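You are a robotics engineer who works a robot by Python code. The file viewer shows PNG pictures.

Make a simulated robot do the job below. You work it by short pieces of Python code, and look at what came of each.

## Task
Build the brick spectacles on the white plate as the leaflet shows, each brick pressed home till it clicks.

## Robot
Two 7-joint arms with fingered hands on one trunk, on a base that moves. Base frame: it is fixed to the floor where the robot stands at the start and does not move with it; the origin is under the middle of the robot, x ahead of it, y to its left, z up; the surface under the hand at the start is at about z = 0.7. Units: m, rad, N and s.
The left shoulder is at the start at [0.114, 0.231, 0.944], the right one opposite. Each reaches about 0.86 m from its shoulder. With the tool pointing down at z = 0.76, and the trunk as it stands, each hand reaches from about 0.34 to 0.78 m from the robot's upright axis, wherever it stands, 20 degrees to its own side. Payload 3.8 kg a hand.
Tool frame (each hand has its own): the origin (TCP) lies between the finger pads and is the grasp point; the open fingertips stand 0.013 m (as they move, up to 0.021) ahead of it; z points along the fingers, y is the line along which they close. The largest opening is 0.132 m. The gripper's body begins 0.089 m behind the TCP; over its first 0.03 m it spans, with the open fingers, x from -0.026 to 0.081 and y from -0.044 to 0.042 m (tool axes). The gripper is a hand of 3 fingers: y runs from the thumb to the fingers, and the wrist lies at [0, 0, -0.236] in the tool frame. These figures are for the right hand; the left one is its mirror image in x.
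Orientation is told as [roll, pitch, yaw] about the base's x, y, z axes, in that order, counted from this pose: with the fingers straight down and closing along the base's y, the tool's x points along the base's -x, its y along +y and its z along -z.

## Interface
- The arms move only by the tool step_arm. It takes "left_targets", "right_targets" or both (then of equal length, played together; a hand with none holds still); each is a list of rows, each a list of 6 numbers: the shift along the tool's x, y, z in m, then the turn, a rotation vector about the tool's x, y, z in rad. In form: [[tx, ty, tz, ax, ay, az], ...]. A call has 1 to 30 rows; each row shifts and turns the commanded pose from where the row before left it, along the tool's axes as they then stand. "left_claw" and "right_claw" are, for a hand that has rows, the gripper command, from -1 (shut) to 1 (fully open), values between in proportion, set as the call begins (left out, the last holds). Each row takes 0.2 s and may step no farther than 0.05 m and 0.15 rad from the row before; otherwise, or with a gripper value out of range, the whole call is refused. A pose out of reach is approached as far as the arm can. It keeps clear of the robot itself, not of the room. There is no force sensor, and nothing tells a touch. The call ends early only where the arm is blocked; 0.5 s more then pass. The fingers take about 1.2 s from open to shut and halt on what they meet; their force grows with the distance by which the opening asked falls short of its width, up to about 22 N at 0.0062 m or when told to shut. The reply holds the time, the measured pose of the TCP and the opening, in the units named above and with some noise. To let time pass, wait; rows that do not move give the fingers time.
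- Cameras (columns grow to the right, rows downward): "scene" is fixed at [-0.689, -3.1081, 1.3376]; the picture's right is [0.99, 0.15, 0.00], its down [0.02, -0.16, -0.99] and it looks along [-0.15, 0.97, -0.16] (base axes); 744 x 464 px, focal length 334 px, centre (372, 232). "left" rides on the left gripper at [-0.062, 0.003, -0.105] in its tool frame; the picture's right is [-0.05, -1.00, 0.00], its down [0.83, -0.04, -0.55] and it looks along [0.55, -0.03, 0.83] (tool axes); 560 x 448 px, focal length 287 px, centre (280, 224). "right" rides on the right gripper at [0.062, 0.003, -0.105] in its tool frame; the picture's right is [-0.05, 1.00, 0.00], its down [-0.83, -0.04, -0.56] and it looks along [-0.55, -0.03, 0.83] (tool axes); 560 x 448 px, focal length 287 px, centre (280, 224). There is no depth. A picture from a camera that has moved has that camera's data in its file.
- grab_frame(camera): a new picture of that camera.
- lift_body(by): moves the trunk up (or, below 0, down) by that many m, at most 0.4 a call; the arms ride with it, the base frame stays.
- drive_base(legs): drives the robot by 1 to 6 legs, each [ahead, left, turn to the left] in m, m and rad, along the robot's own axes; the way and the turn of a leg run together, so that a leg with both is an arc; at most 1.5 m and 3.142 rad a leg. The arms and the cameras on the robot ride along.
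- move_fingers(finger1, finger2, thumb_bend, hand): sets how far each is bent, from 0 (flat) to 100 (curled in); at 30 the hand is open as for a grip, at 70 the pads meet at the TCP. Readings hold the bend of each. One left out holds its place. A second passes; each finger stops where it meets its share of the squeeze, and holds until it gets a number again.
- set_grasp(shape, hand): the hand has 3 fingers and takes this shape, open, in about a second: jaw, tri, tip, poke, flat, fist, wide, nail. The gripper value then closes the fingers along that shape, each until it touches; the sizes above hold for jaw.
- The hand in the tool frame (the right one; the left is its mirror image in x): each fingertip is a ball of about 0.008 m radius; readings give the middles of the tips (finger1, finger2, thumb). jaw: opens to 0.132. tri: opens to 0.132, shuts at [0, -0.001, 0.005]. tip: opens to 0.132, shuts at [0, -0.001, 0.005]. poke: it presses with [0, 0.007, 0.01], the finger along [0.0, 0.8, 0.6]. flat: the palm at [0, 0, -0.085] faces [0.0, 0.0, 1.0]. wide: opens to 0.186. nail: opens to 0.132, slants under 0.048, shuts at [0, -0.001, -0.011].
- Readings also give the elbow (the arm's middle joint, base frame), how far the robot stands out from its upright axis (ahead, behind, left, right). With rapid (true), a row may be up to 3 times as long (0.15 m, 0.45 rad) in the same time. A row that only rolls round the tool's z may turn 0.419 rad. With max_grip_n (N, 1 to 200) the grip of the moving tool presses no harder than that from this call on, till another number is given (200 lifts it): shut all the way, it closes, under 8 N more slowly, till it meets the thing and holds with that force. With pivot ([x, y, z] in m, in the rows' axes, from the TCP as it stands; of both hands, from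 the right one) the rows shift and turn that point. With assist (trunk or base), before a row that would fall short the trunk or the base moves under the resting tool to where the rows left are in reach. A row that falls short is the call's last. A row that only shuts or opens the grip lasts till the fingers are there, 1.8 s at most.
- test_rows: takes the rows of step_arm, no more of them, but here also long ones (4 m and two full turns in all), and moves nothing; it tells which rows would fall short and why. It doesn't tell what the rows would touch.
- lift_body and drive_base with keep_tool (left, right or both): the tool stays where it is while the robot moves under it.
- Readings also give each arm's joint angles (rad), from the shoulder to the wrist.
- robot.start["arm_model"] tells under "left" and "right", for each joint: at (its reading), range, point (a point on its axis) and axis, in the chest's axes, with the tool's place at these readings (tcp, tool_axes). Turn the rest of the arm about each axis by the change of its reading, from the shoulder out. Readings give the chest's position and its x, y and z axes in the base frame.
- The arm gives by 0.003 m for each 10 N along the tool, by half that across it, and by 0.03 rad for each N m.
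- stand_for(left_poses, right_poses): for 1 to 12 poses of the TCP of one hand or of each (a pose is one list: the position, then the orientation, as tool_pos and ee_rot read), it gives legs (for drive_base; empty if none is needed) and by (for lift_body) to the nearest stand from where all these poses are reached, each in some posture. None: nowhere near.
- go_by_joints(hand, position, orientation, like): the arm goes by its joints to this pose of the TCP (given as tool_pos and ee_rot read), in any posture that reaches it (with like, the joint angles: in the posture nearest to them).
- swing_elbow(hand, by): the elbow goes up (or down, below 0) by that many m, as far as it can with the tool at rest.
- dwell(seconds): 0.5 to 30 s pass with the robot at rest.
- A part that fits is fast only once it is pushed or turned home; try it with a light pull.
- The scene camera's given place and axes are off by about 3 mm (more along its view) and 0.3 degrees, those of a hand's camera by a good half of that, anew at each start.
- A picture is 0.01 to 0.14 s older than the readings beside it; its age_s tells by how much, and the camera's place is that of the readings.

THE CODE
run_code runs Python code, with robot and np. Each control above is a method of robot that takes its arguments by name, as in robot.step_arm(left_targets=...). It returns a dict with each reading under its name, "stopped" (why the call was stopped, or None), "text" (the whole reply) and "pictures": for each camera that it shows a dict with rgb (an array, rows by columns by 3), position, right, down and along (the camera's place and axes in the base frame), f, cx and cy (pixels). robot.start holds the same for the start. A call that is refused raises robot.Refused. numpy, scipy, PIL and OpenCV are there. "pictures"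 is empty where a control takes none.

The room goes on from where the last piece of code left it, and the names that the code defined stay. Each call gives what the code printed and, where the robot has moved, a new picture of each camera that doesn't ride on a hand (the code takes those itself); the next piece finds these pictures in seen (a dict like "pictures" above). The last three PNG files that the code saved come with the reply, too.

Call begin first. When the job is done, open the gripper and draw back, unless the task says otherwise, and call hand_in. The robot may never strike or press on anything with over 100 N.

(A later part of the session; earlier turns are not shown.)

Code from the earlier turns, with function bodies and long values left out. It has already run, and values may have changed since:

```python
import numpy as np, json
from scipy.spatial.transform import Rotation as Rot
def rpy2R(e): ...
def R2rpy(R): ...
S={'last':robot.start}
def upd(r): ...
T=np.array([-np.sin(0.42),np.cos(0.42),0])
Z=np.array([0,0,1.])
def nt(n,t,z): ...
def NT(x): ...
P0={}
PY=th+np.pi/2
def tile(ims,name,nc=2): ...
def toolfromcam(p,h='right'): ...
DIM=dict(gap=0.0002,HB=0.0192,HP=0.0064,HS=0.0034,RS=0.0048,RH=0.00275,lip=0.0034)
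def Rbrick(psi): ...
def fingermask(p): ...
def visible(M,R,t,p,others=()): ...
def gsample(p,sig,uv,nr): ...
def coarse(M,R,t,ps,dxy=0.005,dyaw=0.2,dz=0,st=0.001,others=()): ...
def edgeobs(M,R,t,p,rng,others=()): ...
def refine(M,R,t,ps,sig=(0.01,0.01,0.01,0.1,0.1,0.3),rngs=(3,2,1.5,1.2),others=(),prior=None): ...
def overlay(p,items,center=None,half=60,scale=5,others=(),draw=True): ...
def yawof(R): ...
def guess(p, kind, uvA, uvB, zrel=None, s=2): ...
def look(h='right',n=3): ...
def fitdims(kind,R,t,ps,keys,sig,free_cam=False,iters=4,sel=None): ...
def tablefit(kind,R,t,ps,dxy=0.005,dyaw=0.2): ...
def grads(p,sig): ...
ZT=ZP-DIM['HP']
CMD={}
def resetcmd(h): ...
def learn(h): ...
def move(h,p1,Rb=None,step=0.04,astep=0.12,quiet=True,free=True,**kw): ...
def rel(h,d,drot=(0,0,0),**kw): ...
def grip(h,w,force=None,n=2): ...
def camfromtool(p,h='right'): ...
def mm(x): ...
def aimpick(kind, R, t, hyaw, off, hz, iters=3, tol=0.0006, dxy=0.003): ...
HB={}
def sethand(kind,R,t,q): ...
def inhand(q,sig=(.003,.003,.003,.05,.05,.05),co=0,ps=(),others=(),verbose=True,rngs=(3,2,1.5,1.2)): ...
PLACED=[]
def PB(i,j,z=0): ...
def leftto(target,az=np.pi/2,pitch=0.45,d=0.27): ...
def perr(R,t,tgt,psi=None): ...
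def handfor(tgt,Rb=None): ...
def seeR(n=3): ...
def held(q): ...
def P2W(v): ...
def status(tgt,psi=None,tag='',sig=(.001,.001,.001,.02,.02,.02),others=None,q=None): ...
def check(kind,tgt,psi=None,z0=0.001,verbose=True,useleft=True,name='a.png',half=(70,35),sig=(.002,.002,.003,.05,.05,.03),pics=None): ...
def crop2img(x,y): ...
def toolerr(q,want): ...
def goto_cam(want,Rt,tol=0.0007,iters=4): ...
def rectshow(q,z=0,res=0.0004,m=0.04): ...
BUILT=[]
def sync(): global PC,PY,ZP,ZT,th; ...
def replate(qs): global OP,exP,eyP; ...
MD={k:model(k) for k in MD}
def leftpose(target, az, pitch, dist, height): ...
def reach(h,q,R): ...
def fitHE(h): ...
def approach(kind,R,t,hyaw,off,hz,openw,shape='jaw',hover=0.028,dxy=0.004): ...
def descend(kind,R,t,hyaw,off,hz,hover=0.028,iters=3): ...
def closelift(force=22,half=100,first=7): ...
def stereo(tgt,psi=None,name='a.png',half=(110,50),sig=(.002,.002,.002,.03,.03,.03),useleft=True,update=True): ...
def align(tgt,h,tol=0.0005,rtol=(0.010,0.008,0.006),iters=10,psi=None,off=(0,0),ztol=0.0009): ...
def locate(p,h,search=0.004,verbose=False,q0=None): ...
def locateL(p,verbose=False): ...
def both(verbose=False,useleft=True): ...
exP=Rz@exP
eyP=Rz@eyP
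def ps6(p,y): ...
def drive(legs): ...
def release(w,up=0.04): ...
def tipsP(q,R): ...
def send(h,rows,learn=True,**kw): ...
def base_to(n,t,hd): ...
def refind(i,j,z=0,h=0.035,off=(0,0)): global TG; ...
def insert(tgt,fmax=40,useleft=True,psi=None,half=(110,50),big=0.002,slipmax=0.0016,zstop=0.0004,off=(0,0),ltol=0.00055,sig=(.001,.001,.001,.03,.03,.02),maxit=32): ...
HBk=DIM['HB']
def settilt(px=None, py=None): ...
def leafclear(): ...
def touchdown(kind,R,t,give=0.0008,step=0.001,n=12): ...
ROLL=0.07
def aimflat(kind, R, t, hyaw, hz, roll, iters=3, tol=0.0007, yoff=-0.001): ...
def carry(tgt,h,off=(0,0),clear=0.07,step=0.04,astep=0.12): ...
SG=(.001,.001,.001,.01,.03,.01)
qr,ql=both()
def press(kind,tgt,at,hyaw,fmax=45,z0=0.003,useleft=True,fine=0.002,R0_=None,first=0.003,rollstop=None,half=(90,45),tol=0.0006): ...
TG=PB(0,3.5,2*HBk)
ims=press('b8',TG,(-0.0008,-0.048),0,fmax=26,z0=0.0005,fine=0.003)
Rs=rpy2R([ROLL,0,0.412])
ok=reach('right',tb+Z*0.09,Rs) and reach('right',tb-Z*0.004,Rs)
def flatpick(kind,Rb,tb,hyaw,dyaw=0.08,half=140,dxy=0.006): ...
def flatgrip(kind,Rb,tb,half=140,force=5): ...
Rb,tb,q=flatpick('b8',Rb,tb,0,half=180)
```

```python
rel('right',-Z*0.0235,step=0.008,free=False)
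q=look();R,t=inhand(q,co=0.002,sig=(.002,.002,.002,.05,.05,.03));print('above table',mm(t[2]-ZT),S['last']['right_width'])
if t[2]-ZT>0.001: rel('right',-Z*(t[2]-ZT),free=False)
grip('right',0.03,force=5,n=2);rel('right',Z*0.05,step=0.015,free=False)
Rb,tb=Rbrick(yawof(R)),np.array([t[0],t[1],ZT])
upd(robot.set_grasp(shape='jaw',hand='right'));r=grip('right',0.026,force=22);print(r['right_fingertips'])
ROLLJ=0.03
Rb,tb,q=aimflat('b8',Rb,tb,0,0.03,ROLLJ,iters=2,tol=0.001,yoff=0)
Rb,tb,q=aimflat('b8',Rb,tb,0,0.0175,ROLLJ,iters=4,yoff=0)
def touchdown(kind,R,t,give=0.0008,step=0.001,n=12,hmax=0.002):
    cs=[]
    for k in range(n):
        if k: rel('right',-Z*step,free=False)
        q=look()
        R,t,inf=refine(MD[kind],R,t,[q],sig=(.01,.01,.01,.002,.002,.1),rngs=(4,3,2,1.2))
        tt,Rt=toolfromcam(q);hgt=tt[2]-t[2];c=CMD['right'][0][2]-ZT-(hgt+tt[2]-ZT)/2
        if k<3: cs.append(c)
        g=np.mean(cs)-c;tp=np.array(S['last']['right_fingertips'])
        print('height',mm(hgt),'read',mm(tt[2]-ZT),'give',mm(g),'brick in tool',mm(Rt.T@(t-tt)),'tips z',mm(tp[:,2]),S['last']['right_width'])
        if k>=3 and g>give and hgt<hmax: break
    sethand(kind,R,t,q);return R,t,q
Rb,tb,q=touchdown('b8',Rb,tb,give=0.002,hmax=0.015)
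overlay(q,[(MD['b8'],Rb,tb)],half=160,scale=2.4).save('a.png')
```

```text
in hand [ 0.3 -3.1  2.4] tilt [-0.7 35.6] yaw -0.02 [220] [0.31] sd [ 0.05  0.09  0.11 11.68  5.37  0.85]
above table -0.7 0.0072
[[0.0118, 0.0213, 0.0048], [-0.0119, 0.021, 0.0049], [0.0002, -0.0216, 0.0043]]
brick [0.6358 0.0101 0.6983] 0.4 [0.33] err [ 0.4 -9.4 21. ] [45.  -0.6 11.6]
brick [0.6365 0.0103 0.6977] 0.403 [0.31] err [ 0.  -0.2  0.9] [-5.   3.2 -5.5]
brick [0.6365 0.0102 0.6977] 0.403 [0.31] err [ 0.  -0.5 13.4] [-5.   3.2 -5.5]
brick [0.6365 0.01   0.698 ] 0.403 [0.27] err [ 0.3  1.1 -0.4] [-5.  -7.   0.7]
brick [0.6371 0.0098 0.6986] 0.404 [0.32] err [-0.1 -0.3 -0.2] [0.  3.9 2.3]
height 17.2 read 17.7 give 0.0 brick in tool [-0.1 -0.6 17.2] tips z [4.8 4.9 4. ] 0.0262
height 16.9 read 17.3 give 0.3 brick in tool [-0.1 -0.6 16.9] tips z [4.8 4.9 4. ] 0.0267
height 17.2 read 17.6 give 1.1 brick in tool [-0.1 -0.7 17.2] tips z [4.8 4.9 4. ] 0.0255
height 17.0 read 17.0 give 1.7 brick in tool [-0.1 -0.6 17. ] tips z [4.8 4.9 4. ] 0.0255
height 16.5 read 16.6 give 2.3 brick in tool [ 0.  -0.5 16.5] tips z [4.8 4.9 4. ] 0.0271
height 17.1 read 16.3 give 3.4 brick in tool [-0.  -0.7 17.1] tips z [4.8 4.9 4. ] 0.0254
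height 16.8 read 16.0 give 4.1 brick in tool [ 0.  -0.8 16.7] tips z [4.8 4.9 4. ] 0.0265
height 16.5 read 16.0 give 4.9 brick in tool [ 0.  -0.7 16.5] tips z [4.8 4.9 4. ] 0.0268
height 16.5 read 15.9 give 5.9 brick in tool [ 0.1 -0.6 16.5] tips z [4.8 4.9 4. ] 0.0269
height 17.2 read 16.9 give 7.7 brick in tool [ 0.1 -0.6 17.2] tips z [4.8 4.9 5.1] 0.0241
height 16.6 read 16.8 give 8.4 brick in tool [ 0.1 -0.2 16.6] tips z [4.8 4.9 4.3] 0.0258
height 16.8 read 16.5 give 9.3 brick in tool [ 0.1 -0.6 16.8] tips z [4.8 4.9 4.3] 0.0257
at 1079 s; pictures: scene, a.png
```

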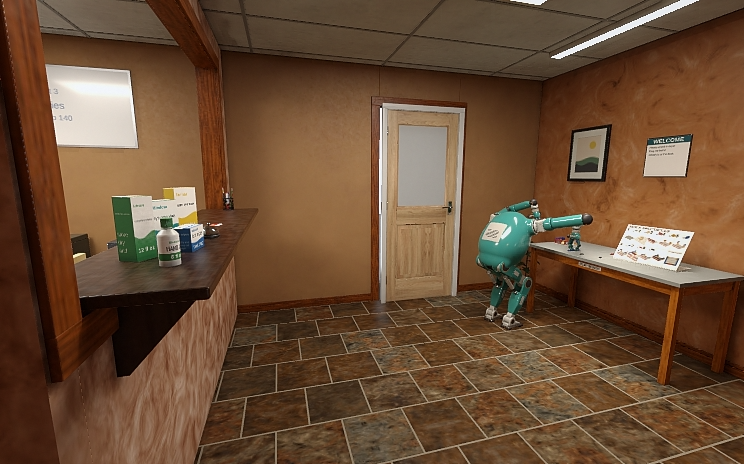

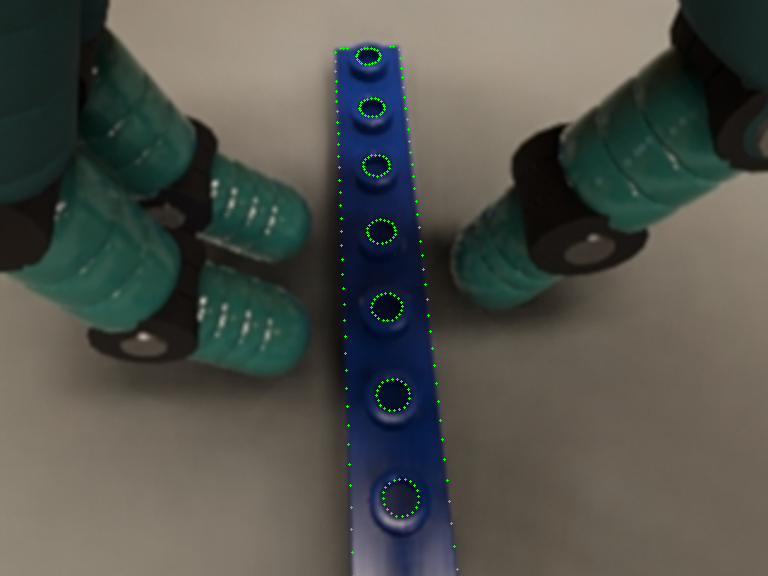

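```python
rel('right',Z*0.05,step=0.01,free=False)
upd(robot.set_grasp(shape='nail',hand='right'));r=grip('right',0.023,force=22);print(r['right_width'],r['right_fingertips'])
def touchdown(kind,R,t,give=0.0008,step=0.001,n=10):
    cs=[]
    for k in range(n):
        if k: rel('right',-Z*step,free=False)
        q=look()
        R,t,inf=refine(MD[kind],R,t,[q],sig=(.01,.01,.01,.002,.002,.1),rngs=(4,3,2,1.2))
        tt,Rt=toolfromcam(q);hgt=tt[2]-t[2];c=CMD['right'][0][2]-ZT-(hgt+tt[2]-ZT)/2
        if k<3: cs.append(c)
        g=np.mean(cs)-c;tp=np.array(S['last']['right_fingertips'])
        print('height',mm(hgt),'read',mm(tt[2]-ZT),'give',mm(g),'in tool',mm(Rt.T@(t-tt)),'tips z',mm(tp[:,2]),S['last']['right_width'])
        if k>=3 and g>give: break
    sethand(kind,R,t,q);return R,t,q
Rb,tb,q=aimflat('b8',Rb,tb,0,0.02,ROLL,iters=2,tol=0.001)
Rb,tb,q=aimflat('b8',Rb,tb,0,0.0035,ROLL,iters=4)
Rb,tb,q=touchdown('b8',Rb,tb,give=0.0015)
r=grip('right',0,force=3,n=4);print(r['right_width'],r['right_fingertips'])
q=look();R,t=inhand(q,co=0.002,sig=(.002,.002,.002,.05,.05,.03))
rel('right',-Z*0.0012,free=False)
q=look();R,t=inhand(q,sig=(.002,.002,.002,.05,.05,.03));print(S['last']['right_width'],S['last']['right_fingertips'])
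for dz in (0.004,0.003,0,0):
    rel('right',Z*dz,step=0.004,free=False);upd(robot.dwell(seconds=1))
    q=look();R,t=inhand(q,co=0.002,sig=(.002,.002,.002,.05,.05,.03));print('above table',mm(t[2]-ZT),S['last']['right_width'])
overlay(q,[(MD['b8'],R,t)],half=140,scale=2.4).save('a.png')
```

```text
0.0223 [[0.0124, 0.0189, -0.0102], [-0.0125, 0.0186, -0.0098], [-0.0003, -0.0196, -0.0125]]
brick [0.6361 0.0091 0.6979] 0.403 [0.25] err [-0.2 -0.2 36.6] [-37.    4.9   1.7]
brick [0.6366 0.0096 0.6979] 0.405 [0.28] err [ 1.4 -0.   0.6] [-3.   4.9  2.3]
brick [0.6367 0.0096 0.6979] 0.405 [0.28] err [ 1.5 -1.2 17.1] [-3.   4.8  2.5]
brick [0.6364 0.0095 0.6973] 0.402 [0.31] err [-1.   0.2 -0.4] [-0.  -7.1  1.5]
brick [0.6357 0.0094 0.6976] 0.402 [0.33] err [ 0.2 -0.5 -0.5] [-0.  -7.1  1.8]
height 3.1 read 2.4 give 0.0 in tool [ 0.2 -2.5  2.9] tips z [-10.2  -9.8 -12.5] 0.0223
height 2.1 read 2.4 give 0.2 in tool [-0.1 -1.4  2. ] tips z [-10.2  -9.8 -12.5] 0.0223
height 1.1 read 0.1 give -0.3 in tool [-0.1 -1.4  1. ] tips z [-10.2  -9.8 -12.5] 0.0223
height 0.3 read 0.0 give 0.3 in tool [-0.  -1.3  0.2] tips z [-10.2  -9.8 -12.5] 0.0223
height 0.1 read -0.1 give 1.1 in tool [-0.1 -1.2 -0. ] tips z [-10.2  -9.8 -11.9] 0.0233
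height -0.2 read -0.3 give 1.8 in tool [-0.  -1.  -0.3] tips z [-10.2  -9.8 -11.9] 0.0232
0.0116 [[0.0121, 0.0125, -0.0116], [-0.0118, 0.0125, -0.0104], [-0.0001, -0.0158, -0.0127]]
in hand [-0.1 -1.9 -0.6] tilt [ 7.3 63.6] yaw 0.001 [223] [0.32] sd [ 0.05  0.09  0.12 10.8   5.35  0.78]
in hand [-0.1 -2.  -0.6] tilt [10.9 71.1] yaw 0.0 [223] [0.29] sd [ 0.05  0.09  0.11 10.44  5.16  0.76]
0.0117 [[0.0121, 0.0125, -0.0116], [-0.0118, 0.0125, -0.0104], [-0.0001, -0.0158, -0.0127]]
in hand [ 0.4 -1.9  0.3] tilt [ 8.4 64.8] yaw 0.0 [228] [0.28] sd [0.06 0.08 0.11 9.94 5.03 0.75]
above table -0.6 0.0109
in hand [ 1.  -1.7  1.4] tilt [-1.6 74.8] yaw 0.001 [224] [0.25] sd [ 0.09  0.09  0.16 10.07  5.35  0.82]
above table 1.6 0.0093
in hand [ 1.  -1.7  1.4] tilt [-1.2 75.4] yaw 0.001 [222] [0.25] sd [ 0.09  0.09  0.16 10.1   5.34  0.82]
above table 1.6 0.0093
in hand [ 1.  -1.8  1.5] tilt [-0.1 77.5] yaw 0.002 [225] [0.26] sd [ 0.08  0.09  0.16 10.14  5.23  0.81]
above table 1.5 0.0093
at 1109 s; pictures: scene, a.png
```

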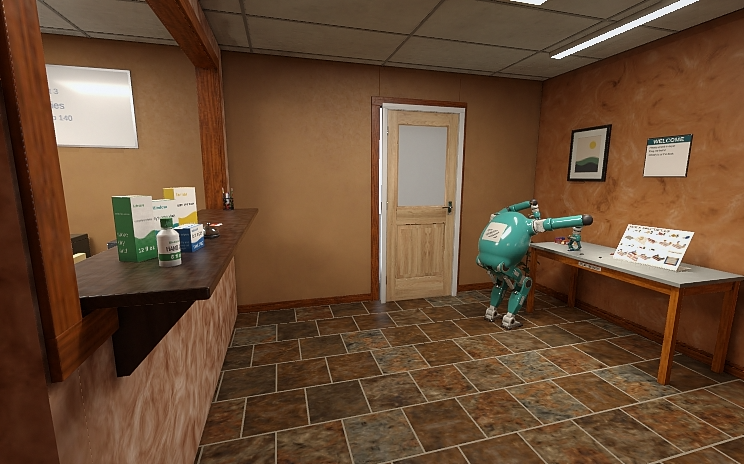

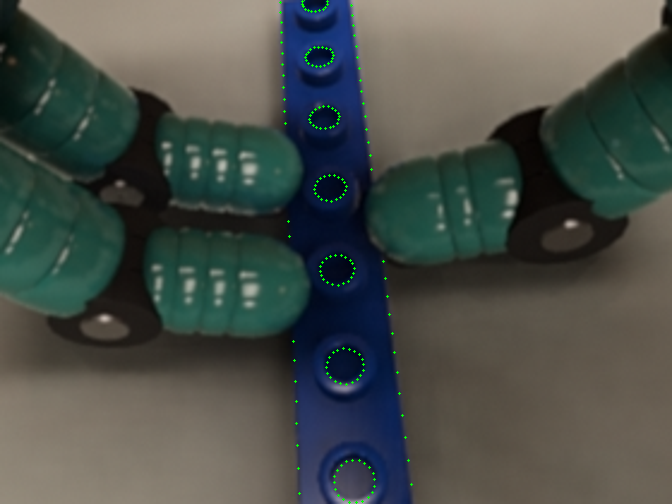

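```python
rel('right',Z*0.015,step=0.004,free=False)
q=look();R,t=inhand(q,sig=(.002,.002,.002,.03,.03,.03));print('above table',mm(t[2]-ZT),S['last']['right_width'])
assert S['last']['right_width']>0.008
settilt(0.0,0.07)
TG=PB(9,3.5,2*HBk)
qq,Rt=handfor(TG);print(reach('right',qq,Rt))
leftto(PB(7,3,0.025),az=2.55,pitch=0.2,d=0.33)
print(S['last']['right_width'])
move('right',nt(0.70,-0.22,ZT+0.03),step=0.012)
carry(TG,0.02,clear=0.062,step=0.012,astep=0.05)
qr,ql,R,t=stereo(TG,half=(220,75),name='b.png',sig=(.002,.002,.002,.02,.04,.02));print(qr['nin'],ql['nin'],S['last']['right_width'])
```

```text
in hand [ 0.3 -1.8  2.3] tilt [ 7.2 77.1] yaw 0.002 [231] [0.26] sd [0.06 0.08 0.12 9.24 4.77 0.71]
above table 15.1 0.0093
True
t 1112.5 left [0.5546 0.2598 0.872 ] [-0.003  0.195 -3.137] w 0.1854 stopped None
0.0089
in hand [ 0.1 -1.9  2.9] tilt [ 7.4 42. ] yaw -0.002 [214, 166] [0.26, 0.38] sd [0.06 0.07 0.08 8.5  5.61 0.85]
err [ 0.9 -0.  20. ] rot [ 8.2 25.  -7.3] plate [ 0.2 -0.8  1.4]
28 36 0.0076
at 1121 s; pictures: scene, b.png
```

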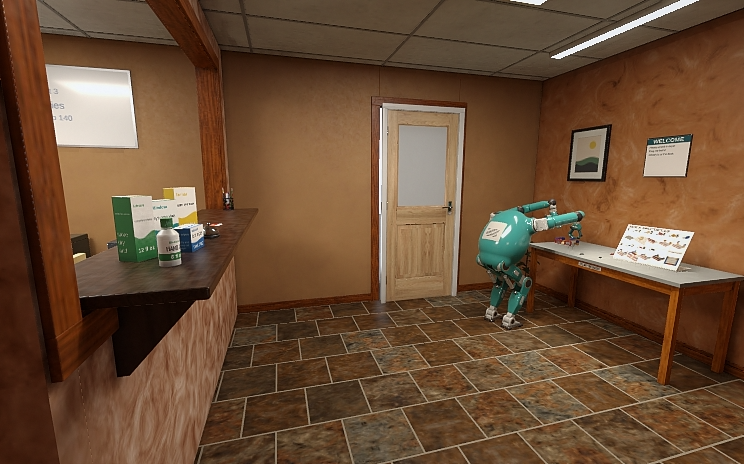

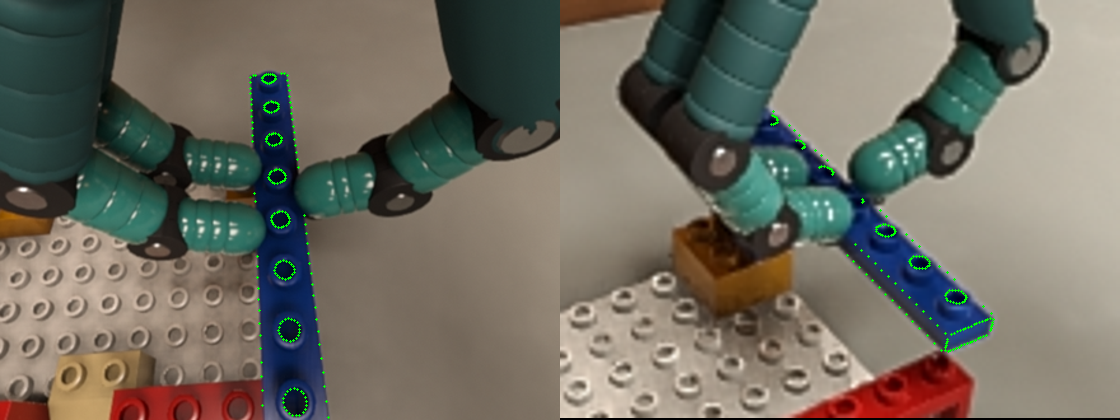

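```python
Rw,tw,inf=refine(MD['win'],Rbrick(PY),PB(7.5,0),[qr,ql],sig=(.0005,.0005,.0003,.02,.005,.005),others=[o for o in PLACED if o[0]['kind']!='win']+[(MD['b8'],R,t)])
st=tw+Rw@np.array([0.024,0,2*HBk+0.004])-PB(9,0,2*HBk+0.004);so=np.array([st@exP,st@eyP]);print('window stud off',mm(so),inf['n'],inf['med'])
o=(float(np.clip(so[0]/2,-.0003,.0003)),float(np.clip((so[1]+0.0002)/2,-.0005,.0006)))
q,ok=align(TG,0.0068,rtol=(0.008,0.025,0.005),off=o,tol=0.0007,iters=5)
qr,ql,R,t=stereo(TG,name=None,sig=SG)
q,ok=align(TG,0.0058,rtol=(0.008,0.025,0.005),off=o,iters=5,tol=0.0006)
e,r=insert(TG,fmax=9,half=(200,75),big=0.001,zstop=0.0004,slipmax=0.0018,sig=SG,off=o)
```

```text
window stud off [0.  0.6] [117, 294] [0.7, 0.19]
NOT aligned 4 err [ 0.5 -0.7  0.3] rot [ 0.3 11.   1.8] studs 25 plate [-0.3 -0.3  0.7]
in hand [ 0.1 -1.8  3. ] tilt [10.  37.6] yaw -0.002 [216, 163] [0.27, 0.36] sd [0.06 0.06 0.08 6.8  4.76 0.88]
err [ 0.4 -0.3  6.9] rot [ 3.6 15.7  1.9] plate [-0.3 -0.3  0.5]
aligned 1 err [0.3 0.4 0.3] rot [ 1.9 16.8  2.9] studs 23 plate [ 0.2 -0.6 -0.4]
F 0 hand [0.3 0.6 5.4] brick [0.3 0.6 5.4] [ 6. 20.  3.] [0.26, 0.36] plate [-1.3  0.3  0.5] w 0.0076
F 1 hand [-0.1  0.5  4.5] brick [-0.2  0.5  4.5] [ 2. 16.  0.] [0.29, 0.39] plate [0.8 0.3 0.8] w 0.0076
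F 4 hand [-0.1  0.5  4.2] brick [-0.2  0.5  4.3] [ 4. 18.  1.] [0.29, 0.47] plate [0.8 0.2 0.6] w 0.0077
F 6 hand [ 0.  -0.1  3.4] brick [-0.1  0.2  3.4] [-2. 27.  0.] [0.31, 0.28] plate [-0.2 -0.1 -0.3] w 0.0082
F 8 hand [ 0.  -0.1  3.1] brick [-0.2 -0.1  3.4] [-2. 29.  0.] [0.34, 0.34] plate [-0.1 -0.1 -0.5] w 0.0083
at 1135 s; pictures: scene, a.png
```

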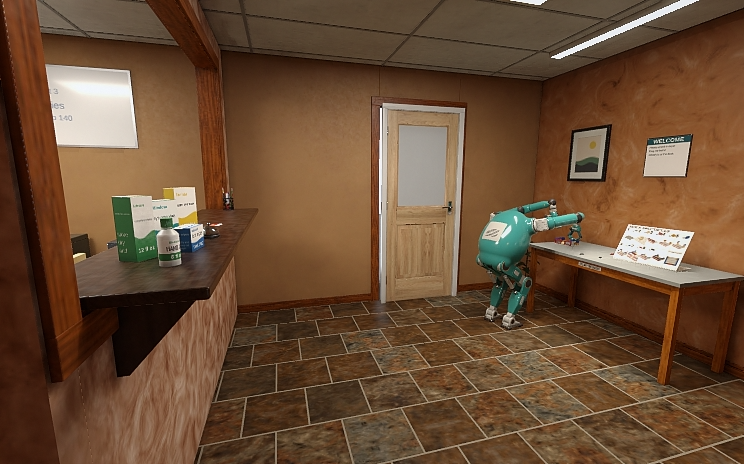

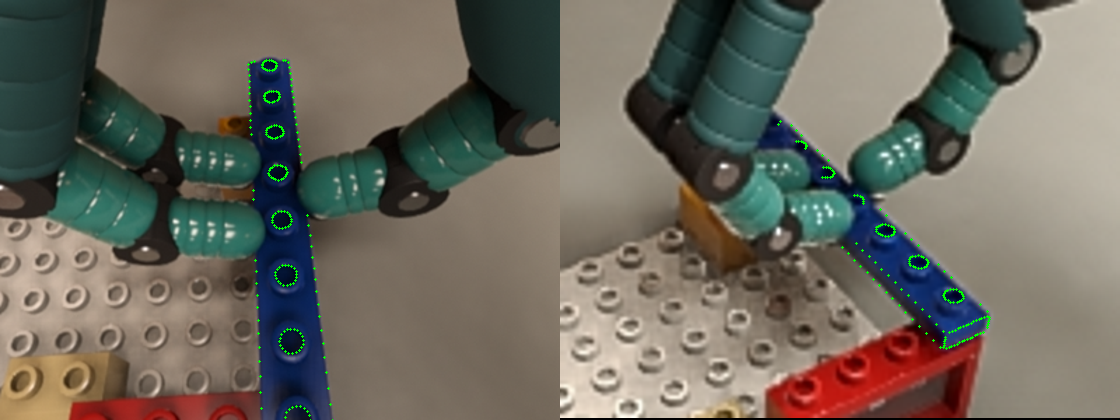

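```python
def release(w,up=0.04):
    grip('right',w,n=2);rel('right',Z*up,step=0.008,free=False);HB['kind']=None
release(0.032,0.04)
upd(robot.set_grasp(shape='jaw',hand='right'))
R,t,e,r=check('b8',TG,z0=0.003,half=(170,75),name=None,sig=(.002,.002,.003,.03,.03,.02))
assert e[2]<0.0038 and np.abs(e[:2]).max()<0.001 and abs(r[2])<0.01
grip('right',0,force=22)
replate([seeR()]);TG=PB(9,3.5,2*HBk)
ims=press('b8',TG,(-0.0006,0.016),0,fmax=28,z0=0.003,fine=0.002,rollstop=0.12);tile(ims,'b.png')
```

```text
R err [0.  0.4 2.7] rot [ 0.2 16.7  1.6] [248] [0.24] sd [ 0.1  0.1  0.2 11.2  8.3  1. ]
L err [0.3 0.5 2.9] rot [-1.  33.5 -1. ] [286] [0.25] sd [ 1.2  0.1  1.  13.4 10.6  4.5]
all err [-0.1 -0.2  3.5] rot [-1.  26.5  0.1] [249, 286] [0.24, 0.32] sd [0.1 0.1 0.1 9.1 6.4 1. ]
plate moved [-0.6 -0.6 -0.2] turned 0.0011
tips y [ 0.7  1.2 -2.9] z [4.  4.  1.7]
at [ 0.   0.2 -0.5] 41
F 4 tool [-0.1  0.4  4.8] brick [-0.1 -0.4  3.3] [ 3. 32.  2.] [0.27, 0.35] plate [-1.5  0.3 -0.3] tips [ 0.1  0.7 -2.9]
F 10 tool [-0.3  0.4  4.4] brick [-0.1 -0.4  3.2] [ 2. 32.  2.] [0.2, 0.34] plate [-1.4  0.3 -0.3] tips [-0.1  0.3 -2.9]
F 12 tool [-0.6  0.2  3.2] brick [-0.2 -0.3  1.9] [ 9. 29.  0.] [0.42, 0.28] plate [-0.2 -0.3 -0.6] tips [-0.1  0.3 -2.9]
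F 17 tool [-0.   0.2  2.5] brick [-0.1 -0.4  1.7] [-1. 49. -0.] [0.26, 0.44] plate [-1.6  0.5 -0. ] tips [-0.1  0.3 -2.9]
F 21 tool [-0.2  0.3  1.8] brick [-0.1 -0.4  1.2] [-5. 36. -1.] [0.22, 0.38] plate [-1.6  0.3 -0.3] tips [-0.1  0.3 -2.9]
F 26 tool [-0.7  0.2  1.4] brick [-0.1 -0.4  0.5] [-4.  0. -1.] [0.33, 0.33] plate [-0.8 -0.3 -0.4] tips [-0.1  0.3 -2.9]
at 1158 s; pictures: scene, b.png
```

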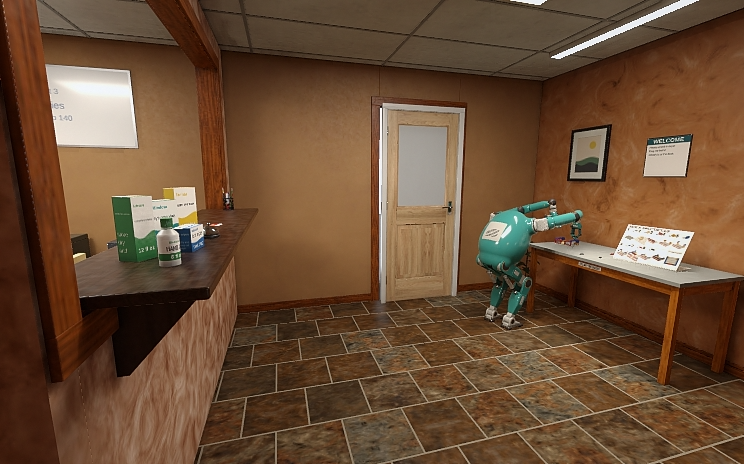

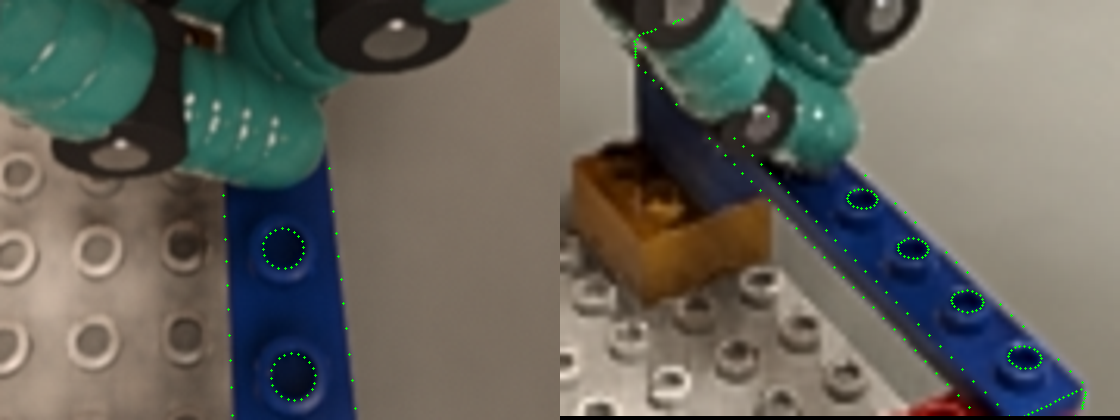

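```python
ims=press('b8',TG,(-0.0005,0.048),0,fmax=30,z0=0.0005,fine=0.003)
rel('right',Z*0.004)
ims=press('b8',TG,(-0.0005,-0.048),0,fmax=28,z0=0.0005,fine=0.003)
move('right',TG+Z*0.06,rpy2R([0,0,PY]));grip('right',0.04)
BUILT.append(('b8',9,3.5,2*HBk));sync()
R,t,e,r=check('b8',TG,z0=0.0,half=(170,75),sig=(.002,.002,.003,.03,.03,.02))
```

```text
tips y [ 0.2  0.5 -2.9] z [3.6 4.3 1.7]
at [-0.4 -0.2 -0.2] 34
F 0 tool [0.1 0.5 1.4] brick [-0.2  0.4  0. ] [-4. 37.  1.] [0.14, 0.22] plate [-0.7 -0.3 -0.8] tips [ 0.2  0.5 -2.9]
F 9 tool [-0.2  0.4  1.1] brick [-0.1  0.2  0.2] [-8. 27.  0.] [0.16, 0.25] plate [-0.8 -0.4 -0.8] tips [ 0.1  0.5 -2.9]
F 19 tool [-0.3  0.3  1. ] brick [-0.1  0.3  0.1] [-4. 35.  0.] [0.12, 0.25] plate [-0.2  0.1 -0.7] tips [ 0.1 -0.5 -2.9]
F 29 tool [-0.4  0.4  0.9] brick [-0.1  0.3  0.2] [-5. 31.  0.] [0.13, 0.23] plate [-0.3  0.1 -0.6] tips [ 0.1 -0.5 -2.9]
tips y [-0.1 -0.3 -2.9] z [4.  3.3 1.7]
right studs 15 12 in 11 med 0.052 shift [-1.8  0.1  0.4]
at [ 0.1 -0.1  0.4] 11
right studs 14 12 in 11 med 0.058 shift [-1.1  0.1  0.5]
F 0 tool [ 1.4 -0.6  1.9] brick [0. 0. 0.] [-8. 13. -2.] [0.11, 0.3] plate [-1.1  0.1  0.5] tips [-0.1 -0.3 -2.9]
right studs 14 11 in 11 med 0.061 shift [-1.9  0.8  0.3]
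F 9 tool [ 0.6 -0.7  1.6] brick [-0.4 -0.2  0.5] [-9.  7. -2.] [0.13, 0.25] plate [-1.9  0.8  0.3] tips [ 0.1 -0.3 -2.9]
F 16 tool [ 0.3 -0.5  0.7] brick [-0.7 -0.6  0.5] [-15.  19.  -4.] [0.22, 0.29] plate [-1.   1.3 -0.9] tips [ 0.1  0.3 -2.9]
F 26 tool [ 0.8 -0.4  0.8] brick [-0.3 -0.  -0.1] [-9. 17. -1.] [0.14, 0.29] plate [-0.2  0.8 -0.6] tips [ 0.1  0.3 -2.9]
R err [ 0.   0.4 -0.7] rot [2.  9.9 1. ] [258] [0.23] sd [ 0.1  0.1  0.2 11.7  8.8  1.1]
L err [ 0.7  1.  -1.2] rot [-7.2 14.7  3. ] [234] [0.27] sd [ 1.2  0.2  1.  14.4 11.8  4.9]
all err [-0.1 -0.2  0.3] rot [-1.8 22.5  1.8] [216, 238] [0.24, 0.31] sd [0.1 0.1 0.1 9.8 6.9 1.1]
at 1181 s; pictures: scene, a.png
```

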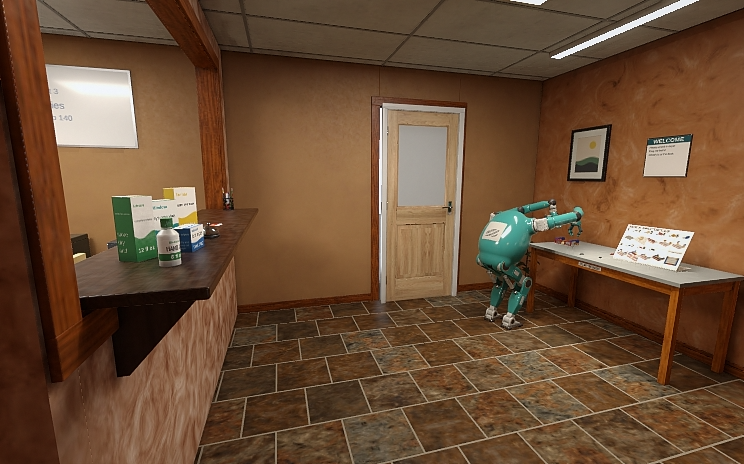

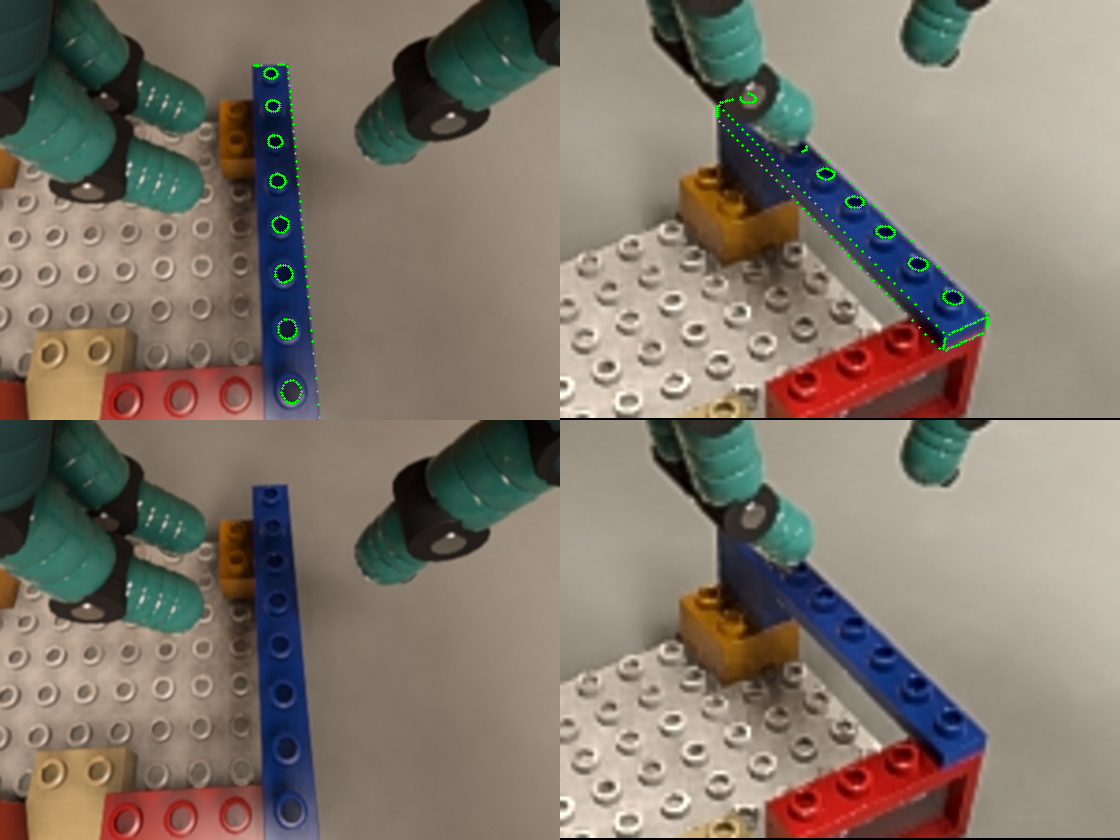

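```python
replate([seeR()])
rel('right',Z*0.02)
tb=P0['red'].copy();tb[2]=ZT
move('right',nt(0.74,-0.3,0.82),rpy2R([0,0,-0.9]))
upd(robot.set_grasp(shape='nail',hand='right'));grip('right',0.023,force=22)
hy=0.52-np.pi;Rb=Rbrick(hy-np.pi/2);Rs=rpy2R([ROLL,0,hy])
move('right',nt(0.77,-0.36,0.79),Rs);leafclear()
print(reach('right',tb-Z*0.004,Rs))
move('right',tb+0.04*T+Z*0.05,Rs,step=0.015);leafclear()
q=look();Rb,tb,inf=tablefit('red',Rb,tb,[q],0.007,0.16);print(NT(tb).round(4),yawof(Rb)+np.pi/2,inf['med'])
overlay(q,[(MD['red'],Rb,tb)],half=200,scale=2).save('a.png')
```

```text
plate moved [ 0.1  1.  -0.3] turned -0.0022
elbow [ 0.484 -0.429  1.001] wrist [ 0.767 -0.345  1.026] forearm-leaflet 0.198 hand-leaflet 0.18 [ 2.12  1.49 -1.4   1.1   1.68 -1.66  1.86]
True
elbow [ 0.486 -0.432  0.975] wrist [ 0.782 -0.403  0.984] forearm-leaflet 0.131 hand-leaflet 0.124 [ 2.01  1.48 -1.36  0.93  1.67 -1.59  1.67]
[ 0.7868 -0.4548  0.6984] 3.58076143492612 [0.22]
at 1195 s; pictures: scene, a.png
```

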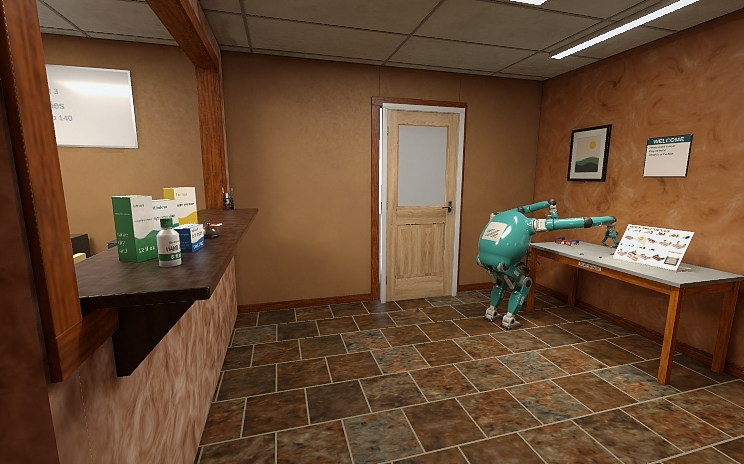

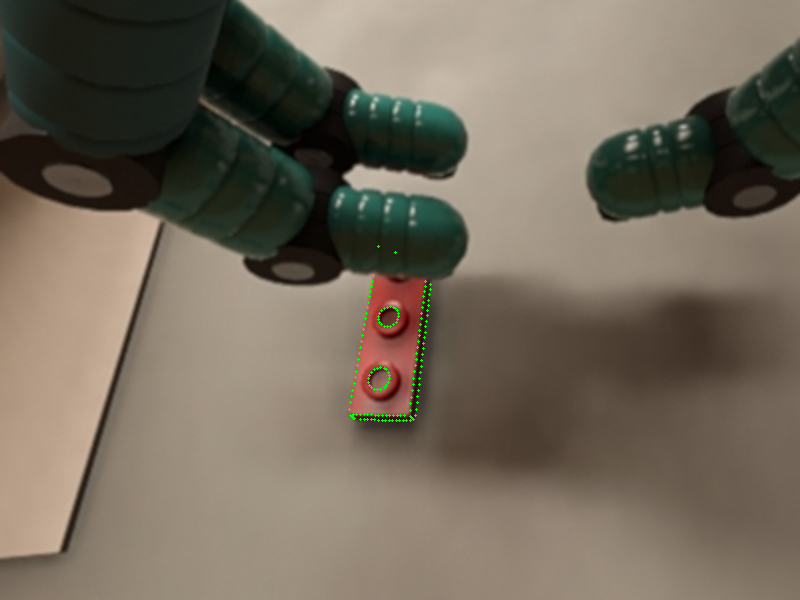

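```python
leftto(PB(4.5,2,0.025),az=2.4,pitch=0.15,d=0.33)
def flatgrip(kind,Rb,tb,half=140,force=3):
    Rb,tb,q=touchdown(kind,Rb,tb,give=0.0015)
    r=grip('right',0,force=force,n=4);print(r['right_width'],r['right_fingertips'])
    q=look();R,t=inhand(q,co=0.002,sig=(.002,.002,.002,.03,.03,.03));ims=[overlay(q,[(MD[kind],R,t)],half=half,scale=280/half)]
    for dz in (0.003,0.004,0.004):
        rel('right',Z*dz,step=0.002,free=False)
        q=look();R,t=inhand(q,co=0.002,sig=(.002,.002,.002,.03,.03,.03));print('above table',mm(t[2]-ZT),S['last']['right_width'])
    ims.append(overlay(q,[(MD[kind],R,t)],half=half,scale=280/half));tile(ims,'a.png')
move('right',tb+0.015*T+Z*0.03,rpy2R([ROLL,0,yawof(Rb)+np.pi/2]),step=0.01);c=leafclear();assert c>0.085
Rb,tb,q=aimflat('red',Rb,tb,np.pi/2,0.02,ROLL,iters=2,tol=0.001);c=leafclear();assert c>0.078
Rb,tb,q=aimflat('red',Rb,tb,np.pi/2,0.0035,ROLL,iters=4);c=leafclear()
flatgrip('red',Rb,tb,half=120)
```

```text
t 1195.8 left [0.5276 0.3053 0.8813] [0.001 0.146 2.998] w 0.1854 stopped None
elbow [ 0.488 -0.431  0.963] wrist [ 0.786 -0.425  0.964] forearm-leaflet 0.107 hand-leaflet 0.103 [ 1.93  1.46 -1.3   0.84  1.64 -1.57  1.67]
brick [ 0.9036 -0.0946  0.6983] 2.021 [0.33] err [-0.4 15.4 11. ] [ -1.    1.8 -11.6]
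brick [ 0.9035 -0.0939  0.698 ] 2.006 [0.33] err [-0.7 -0.1  0.5] [-1.   1.  14.7]
elbow [ 0.485 -0.43   0.957] wrist [ 0.787 -0.44   0.954] forearm-leaflet 0.091 hand-leaflet 0.089 [ 1.9   1.45 -1.29  0.78  1.65 -1.55  1.61]
brick [ 0.9035 -0.0938  0.698 ] 2.006 [0.33] err [-0.6 -1.2 17. ] [-1.   1.  14.6]
brick [ 0.9038 -0.0939  0.6982] 2.007 [0.3] err [-0.7 -0.4  0.6] [-1.   1.7  4.4]
elbow [ 0.49  -0.431  0.95 ] wrist [ 0.787 -0.441  0.938] forearm-leaflet 0.09 hand-leaflet 0.089 [ 1.86  1.44 -1.29  0.79  1.66 -1.52  1.62]
height 4.1 read 4.3 give 0.0 in tool [-0.7 -2.5  3.9] tips z [-10.4 -11.4 -11.9] 0.0226
height 3.1 read 3.0 give -0.1 in tool [-0.6 -2.4  2.9] tips z [-10.4 -11.4 -11.9] 0.0226
height 2.0 read 1.6 give -0.2 in tool [-0.6 -2.2  1.8] tips z [-10.4 -11.4 -11.9] 0.0226
height 2.0 read 1.7 give 0.8 in tool [-0.6 -2.3  1.8] tips z [-10.4 -11.4 -11.9] 0.0226
height 0.1 read 0.5 give 0.3 in tool [-0.6 -2.2 -0. ] tips z [-10.4 -11.4 -11.7] 0.0227
height -0.7 read -0.9 give 0.2 in tool [-0.5 -2.1 -0.9] tips z [-10.4 -11.4 -12. ] 0.0235
height -1.0 read -1.5 give 0.8 in tool [ 0.2 -1.3 -1.1] tips z [-10.4 -11.4 -11.7] 0.0234
height -0.6 read -0.2 give 2.6 in tool [ 0.2 -1.4 -0.7] tips z [-10.4 -11.4 -11.7] 0.0231
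0.0124 [[0.0115, 0.0125, -0.0103], [-0.0125, 0.0128, -0.011], [-0.0008, -0.0152, -0.0124]]
in hand [ 0.1 -1.8 -1.7] tilt [-3.8 62. ] yaw -1.575 [172] [0.3] sd [ 0.16  0.11  0.26 11.77  7.39  1.74]
in hand [ 0.1 -1.9 -1.1] tilt [-11.   66.6] yaw -1.575 [167] [0.31] sd [ 0.17  0.12  0.27 12.6   7.51  1.89]
above table 0.4 0.0114
in hand [ 0.3 -1.8  1.2] tilt [-29.2  75.1] yaw -1.571 [170] [0.41] sd [ 0.21  0.14  0.32 14.83  8.94  2.24]
above table 2.3 0.0095
in hand [-0.1 -2.1  1.7] tilt [-31.6 103.5] yaw -1.573 [170] [0.26] sd [ 0.14  0.13  0.24 13.8   7.33  2.01]
above table 5.4 0.0095
at 1217 s; pictures: scene, a.png
```

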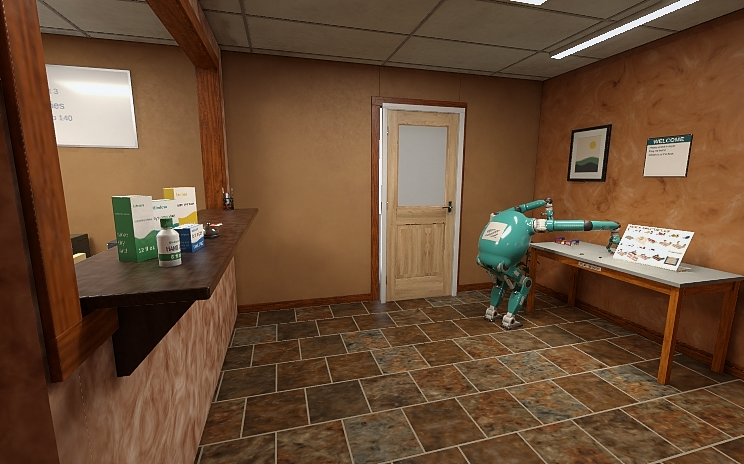

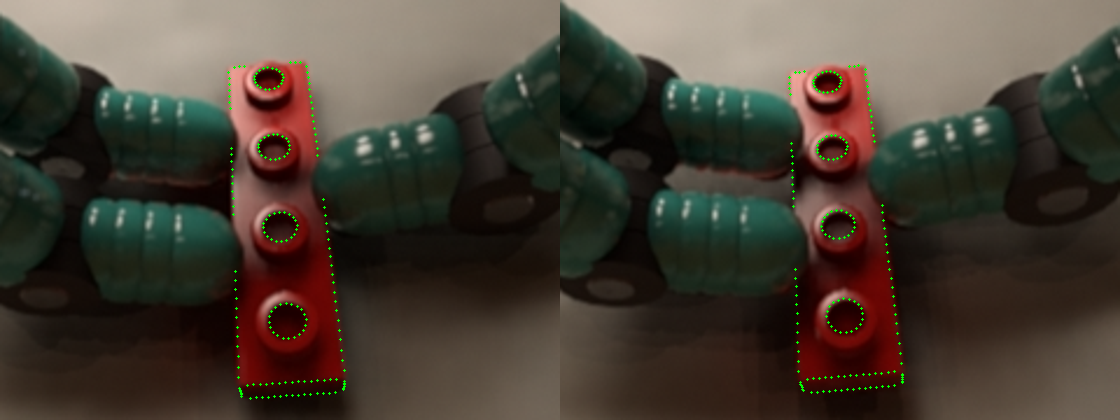

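```python
settilt(-0.01,0.07)
HB['R']=HB['R']@Rot.from_euler('z',np.pi).as_matrix()
move('right',CMD['right'][0]+0.02*T+Z*0.02,step=0.008)
move('right',nt(0.76,-0.3,ZT+0.04),step=0.015)
TG=PB(4.5,0,2*HBk)
qq,Rt=handfor(TG);print(R2rpy(Rt),reach('right',qq,Rt))
carry(TG,0.016,clear=0.066,step=0.015,astep=0.09)
qr,ql,R,t=stereo(TG,half=(160,60),name='b.png',sig=(.002,.002,.002,.03,.03,.02));print(qr['nin'],ql['nin'],S['last']['right_width'])
```

```text
[ 0.07030612 -0.01003956 -0.97233583] True
left 18 18 0.054 [-1.   2.6 -2.3]
in hand [-0.5 -2.2  2.7] tilt [10.  66.2] yaw 1.563 [168, 182] [0.25, 0.34] sd [0.08 0.08 0.14 7.24 9.52 1.73]
err [ 0.6 -0.2 14.1] rot [  5.6 -27.9  -9. ] plate [0.2 1.6 1. ]
29 18 0.0099
at 1227 s; pictures: scene, b.png
```

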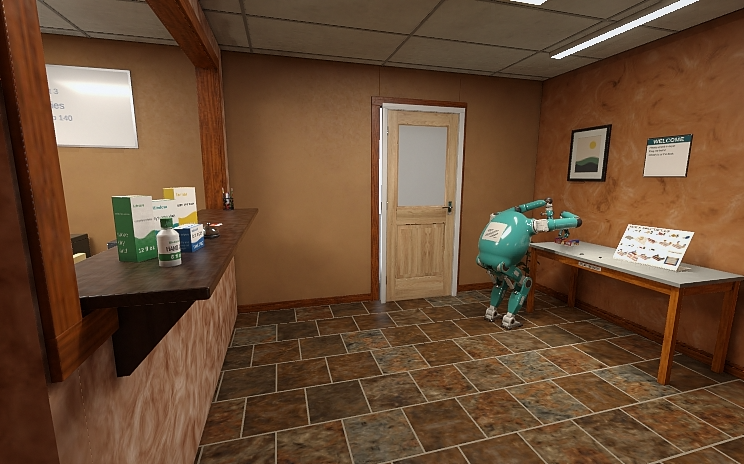

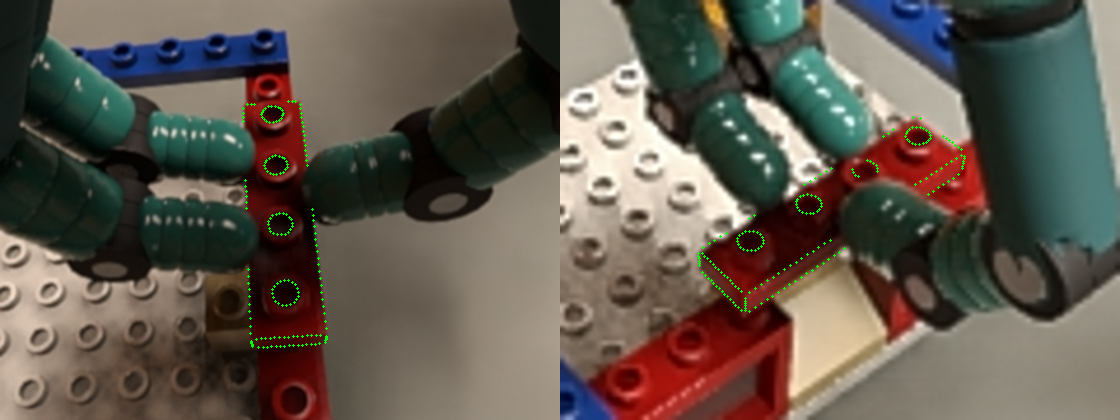

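```python
SG=(.001,.001,.001,.02,.015,.01)
o=(0,0.0001)
q,ok=align(TG,0.007,rtol=(0.02,0.01,0.007),off=o,tol=0.0007,iters=5)
qr,ql,R,t=stereo(TG,name=None,sig=SG)
q,ok=align(TG,0.0058,rtol=(0.02,0.01,0.007),off=o,iters=6,tol=0.0005)
e,r=insert(TG,fmax=9,half=(160,60),big=0.001,zstop=0.0004,slipmax=0.0018,sig=SG,off=o)
```

```text
aligned 1 err [-0.5  0.   0.6] rot [ 5.6  4.  -0.6] studs 29 plate [-0.1  0.2  0.5]
left 19 18 0.084 [-0.7  1.2 -0.2]
in hand [-0.5 -2.1  2.7] tilt [ 8.5 66. ] yaw 1.56 [160, 181] [0.31, 0.21] sd [0.08 0.08 0.14 6.41 7.86 1.67]
err [-0.5  0.1  7.7] rot [ 5.2  5.2 -3.2] plate [-0.2  0.2  0.5]
aligned 4 err [ 0.2  0.2 -0.3] rot [ 6.8  5.2 -2.9] studs 28 plate [1.  1.2 0.4]
left 17 17 0.049 [ 0.2 -0.8 -1. ]
F 2 hand [0.1 0.3 5.1] brick [0.2 0.4 4.8] [ 3. 13.  8.] [0.39, 0.25] plate [1.  1.4 1.1] w 0.0094
left 17 17 0.051 [-1.  -0.2 -0.4]
F 3 hand [ 0.2 -0.2  4. ] brick [ 0.2 -0.1  4.1] [3. 8. 7.] [0.32, 0.22] plate [-0.2  0.4  1. ] w 0.0094
left 18 17 0.064 [-1.   0.1 -0.6]
F 4 hand [ 0.1 -0.1  3.3] brick [0.1 0.  3.4] [10. -2.  2.] [0.39, 0.22] plate [ 0.4  0.3 -0.2] w 0.0092
left 17 16 0.044 [-0.7 -0.  -0.2]
F 7 hand [ 0.  -0.1  2.9] brick [-0.   0.   3.5] [ 7. -2.  2.] [0.26, 0.27] plate [ 0.4  0.4 -0.2] w 0.0093
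left 18 17 0.048 [-0.8 -0.2 -0.6]
F 9 hand [ 0.  -0.2  2.5] brick [0.  0.  3.1] [1. 1. 1.] [0.33, 0.26] plate [0.5 1.  0.4] w 0.0095
at 1240 s; pictures: scene, a.png
```

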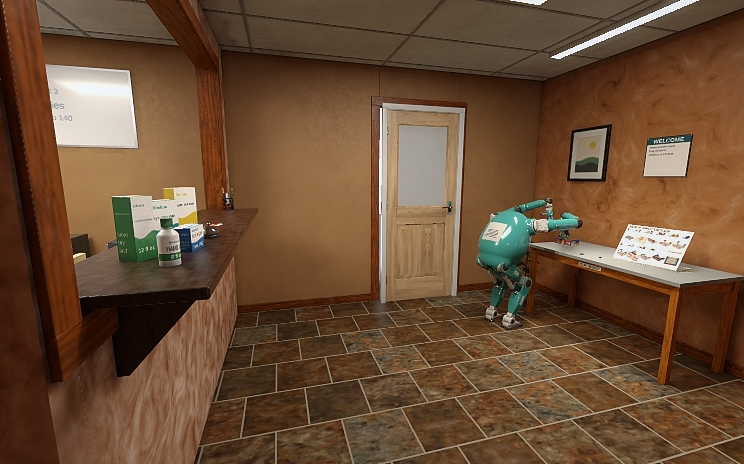

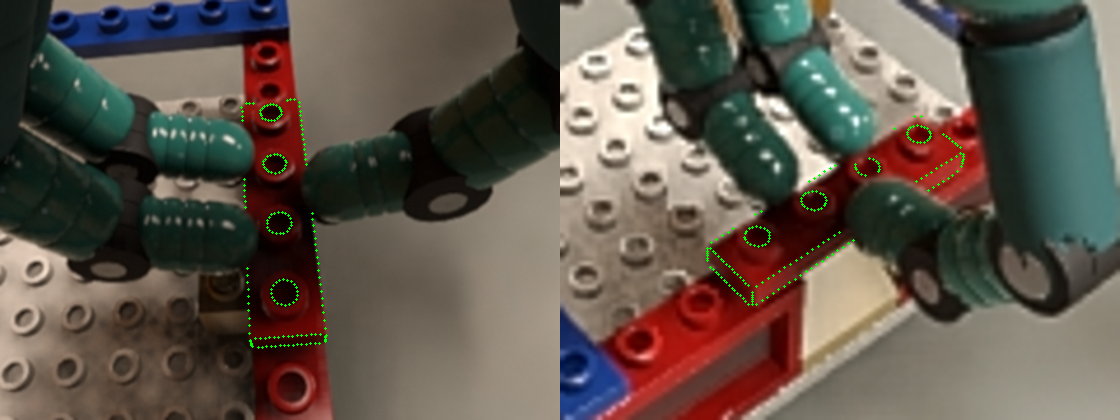

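```python
release(0.032,0.04)
upd(robot.set_grasp(shape='jaw',hand='right'))
R,t,e,r=check('red',TG,z0=0.003,half=(120,60),name=None,sig=(.002,.002,.003,.03,.03,.02))
assert e[2]<0.0038 and np.abs(e[:2]).max()<0.001 and abs(r[2])<0.02
grip('right',0,force=22)
replate([seeR()]);TG=PB(4.5,0,2*HBk)
ims=press('red',TG,(0,0.0006),-np.pi/2,fmax=30,z0=0.003,fine=0.002,rollstop=0.12);tile(ims,'b.png')
rel('right',Z*0.035);grip('right',0.08)
R,t,e,r=check('red',TG,z0=0.0,half=(110,55),sig=(.002,.002,.003,.03,.03,.02))
```

```text
R err [-0.2 -0.1  3.3] rot [-3.3 14.6 -0.1] [203] [0.2] sd [ 0.1  0.2  0.4 10.7 13.   2. ]
L err [0.9 0.7 1.9] rot [-28.1   5.4  -1.6] [219] [0.2] sd [ 1.   0.3  1.2 12.2 15.5  6.9]
all err [-0.3 -0.2  3.4] rot [-22.2  15.5   0.3] [204, 220] [0.2, 0.22] sd [0.1 0.1 0.1 7.5 9.9 1.8]
plate moved [-0.5 -0.5  0.2] turned 0.0047
tips y [ 1.3  1.3 -1.5] z [3.1 4.1 2. ]
at [ 0.  -0.  -0.2] 34
F 3 tool [-1.   0.5  4.8] brick [ 0.2 -0.3  3.1] [-26. -15.  -7.] [0.26, 0.23] plate [-1.2  0.5  0.2] tips [ 1.3  1.3 -2.8]
left 20 19 0.047 [-1.5 -1.2 -1.2]
F 8 tool [-0.5 -0.2  4.4] brick [ 0.1 -0.   2.5] [38.  5.  4.] [0.18, 0.26] plate [-0.7  0.7  1.1] tips [ 1.3  1.3 -2.8]
left 19 19 0.053 [-1.8 -0.4 -1.4]
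F 11 tool [-0.6 -0.6  3.1] brick [-0.   0.3  1.5] [134.   4.  11.] [0.29, 0.2] plate [-0.7  0.9  0.4] tips [-0.1  0.1 -2.8]
rolling
R err [-0.  -0.2  1.5] rot [98.  -4.5  1.1] [213] [0.27] sd [ 0.1  0.2  0.5 11.5 11.2  2.6]
L err [0.7 0.5 0.7] rot [68.   5.   2.3] [242] [0.25] sd [ 1.   0.3  1.2 12.  15.9  7.2]
all err [-0.2 -0.1  2.1] rot [107.    7.6   1.4] [246, 245] [0.31, 0.25] sd [0.1 0.1 0.1 7.1 9.1 2. ]
at 1262 s; pictures: scene, b.png, a.png
```

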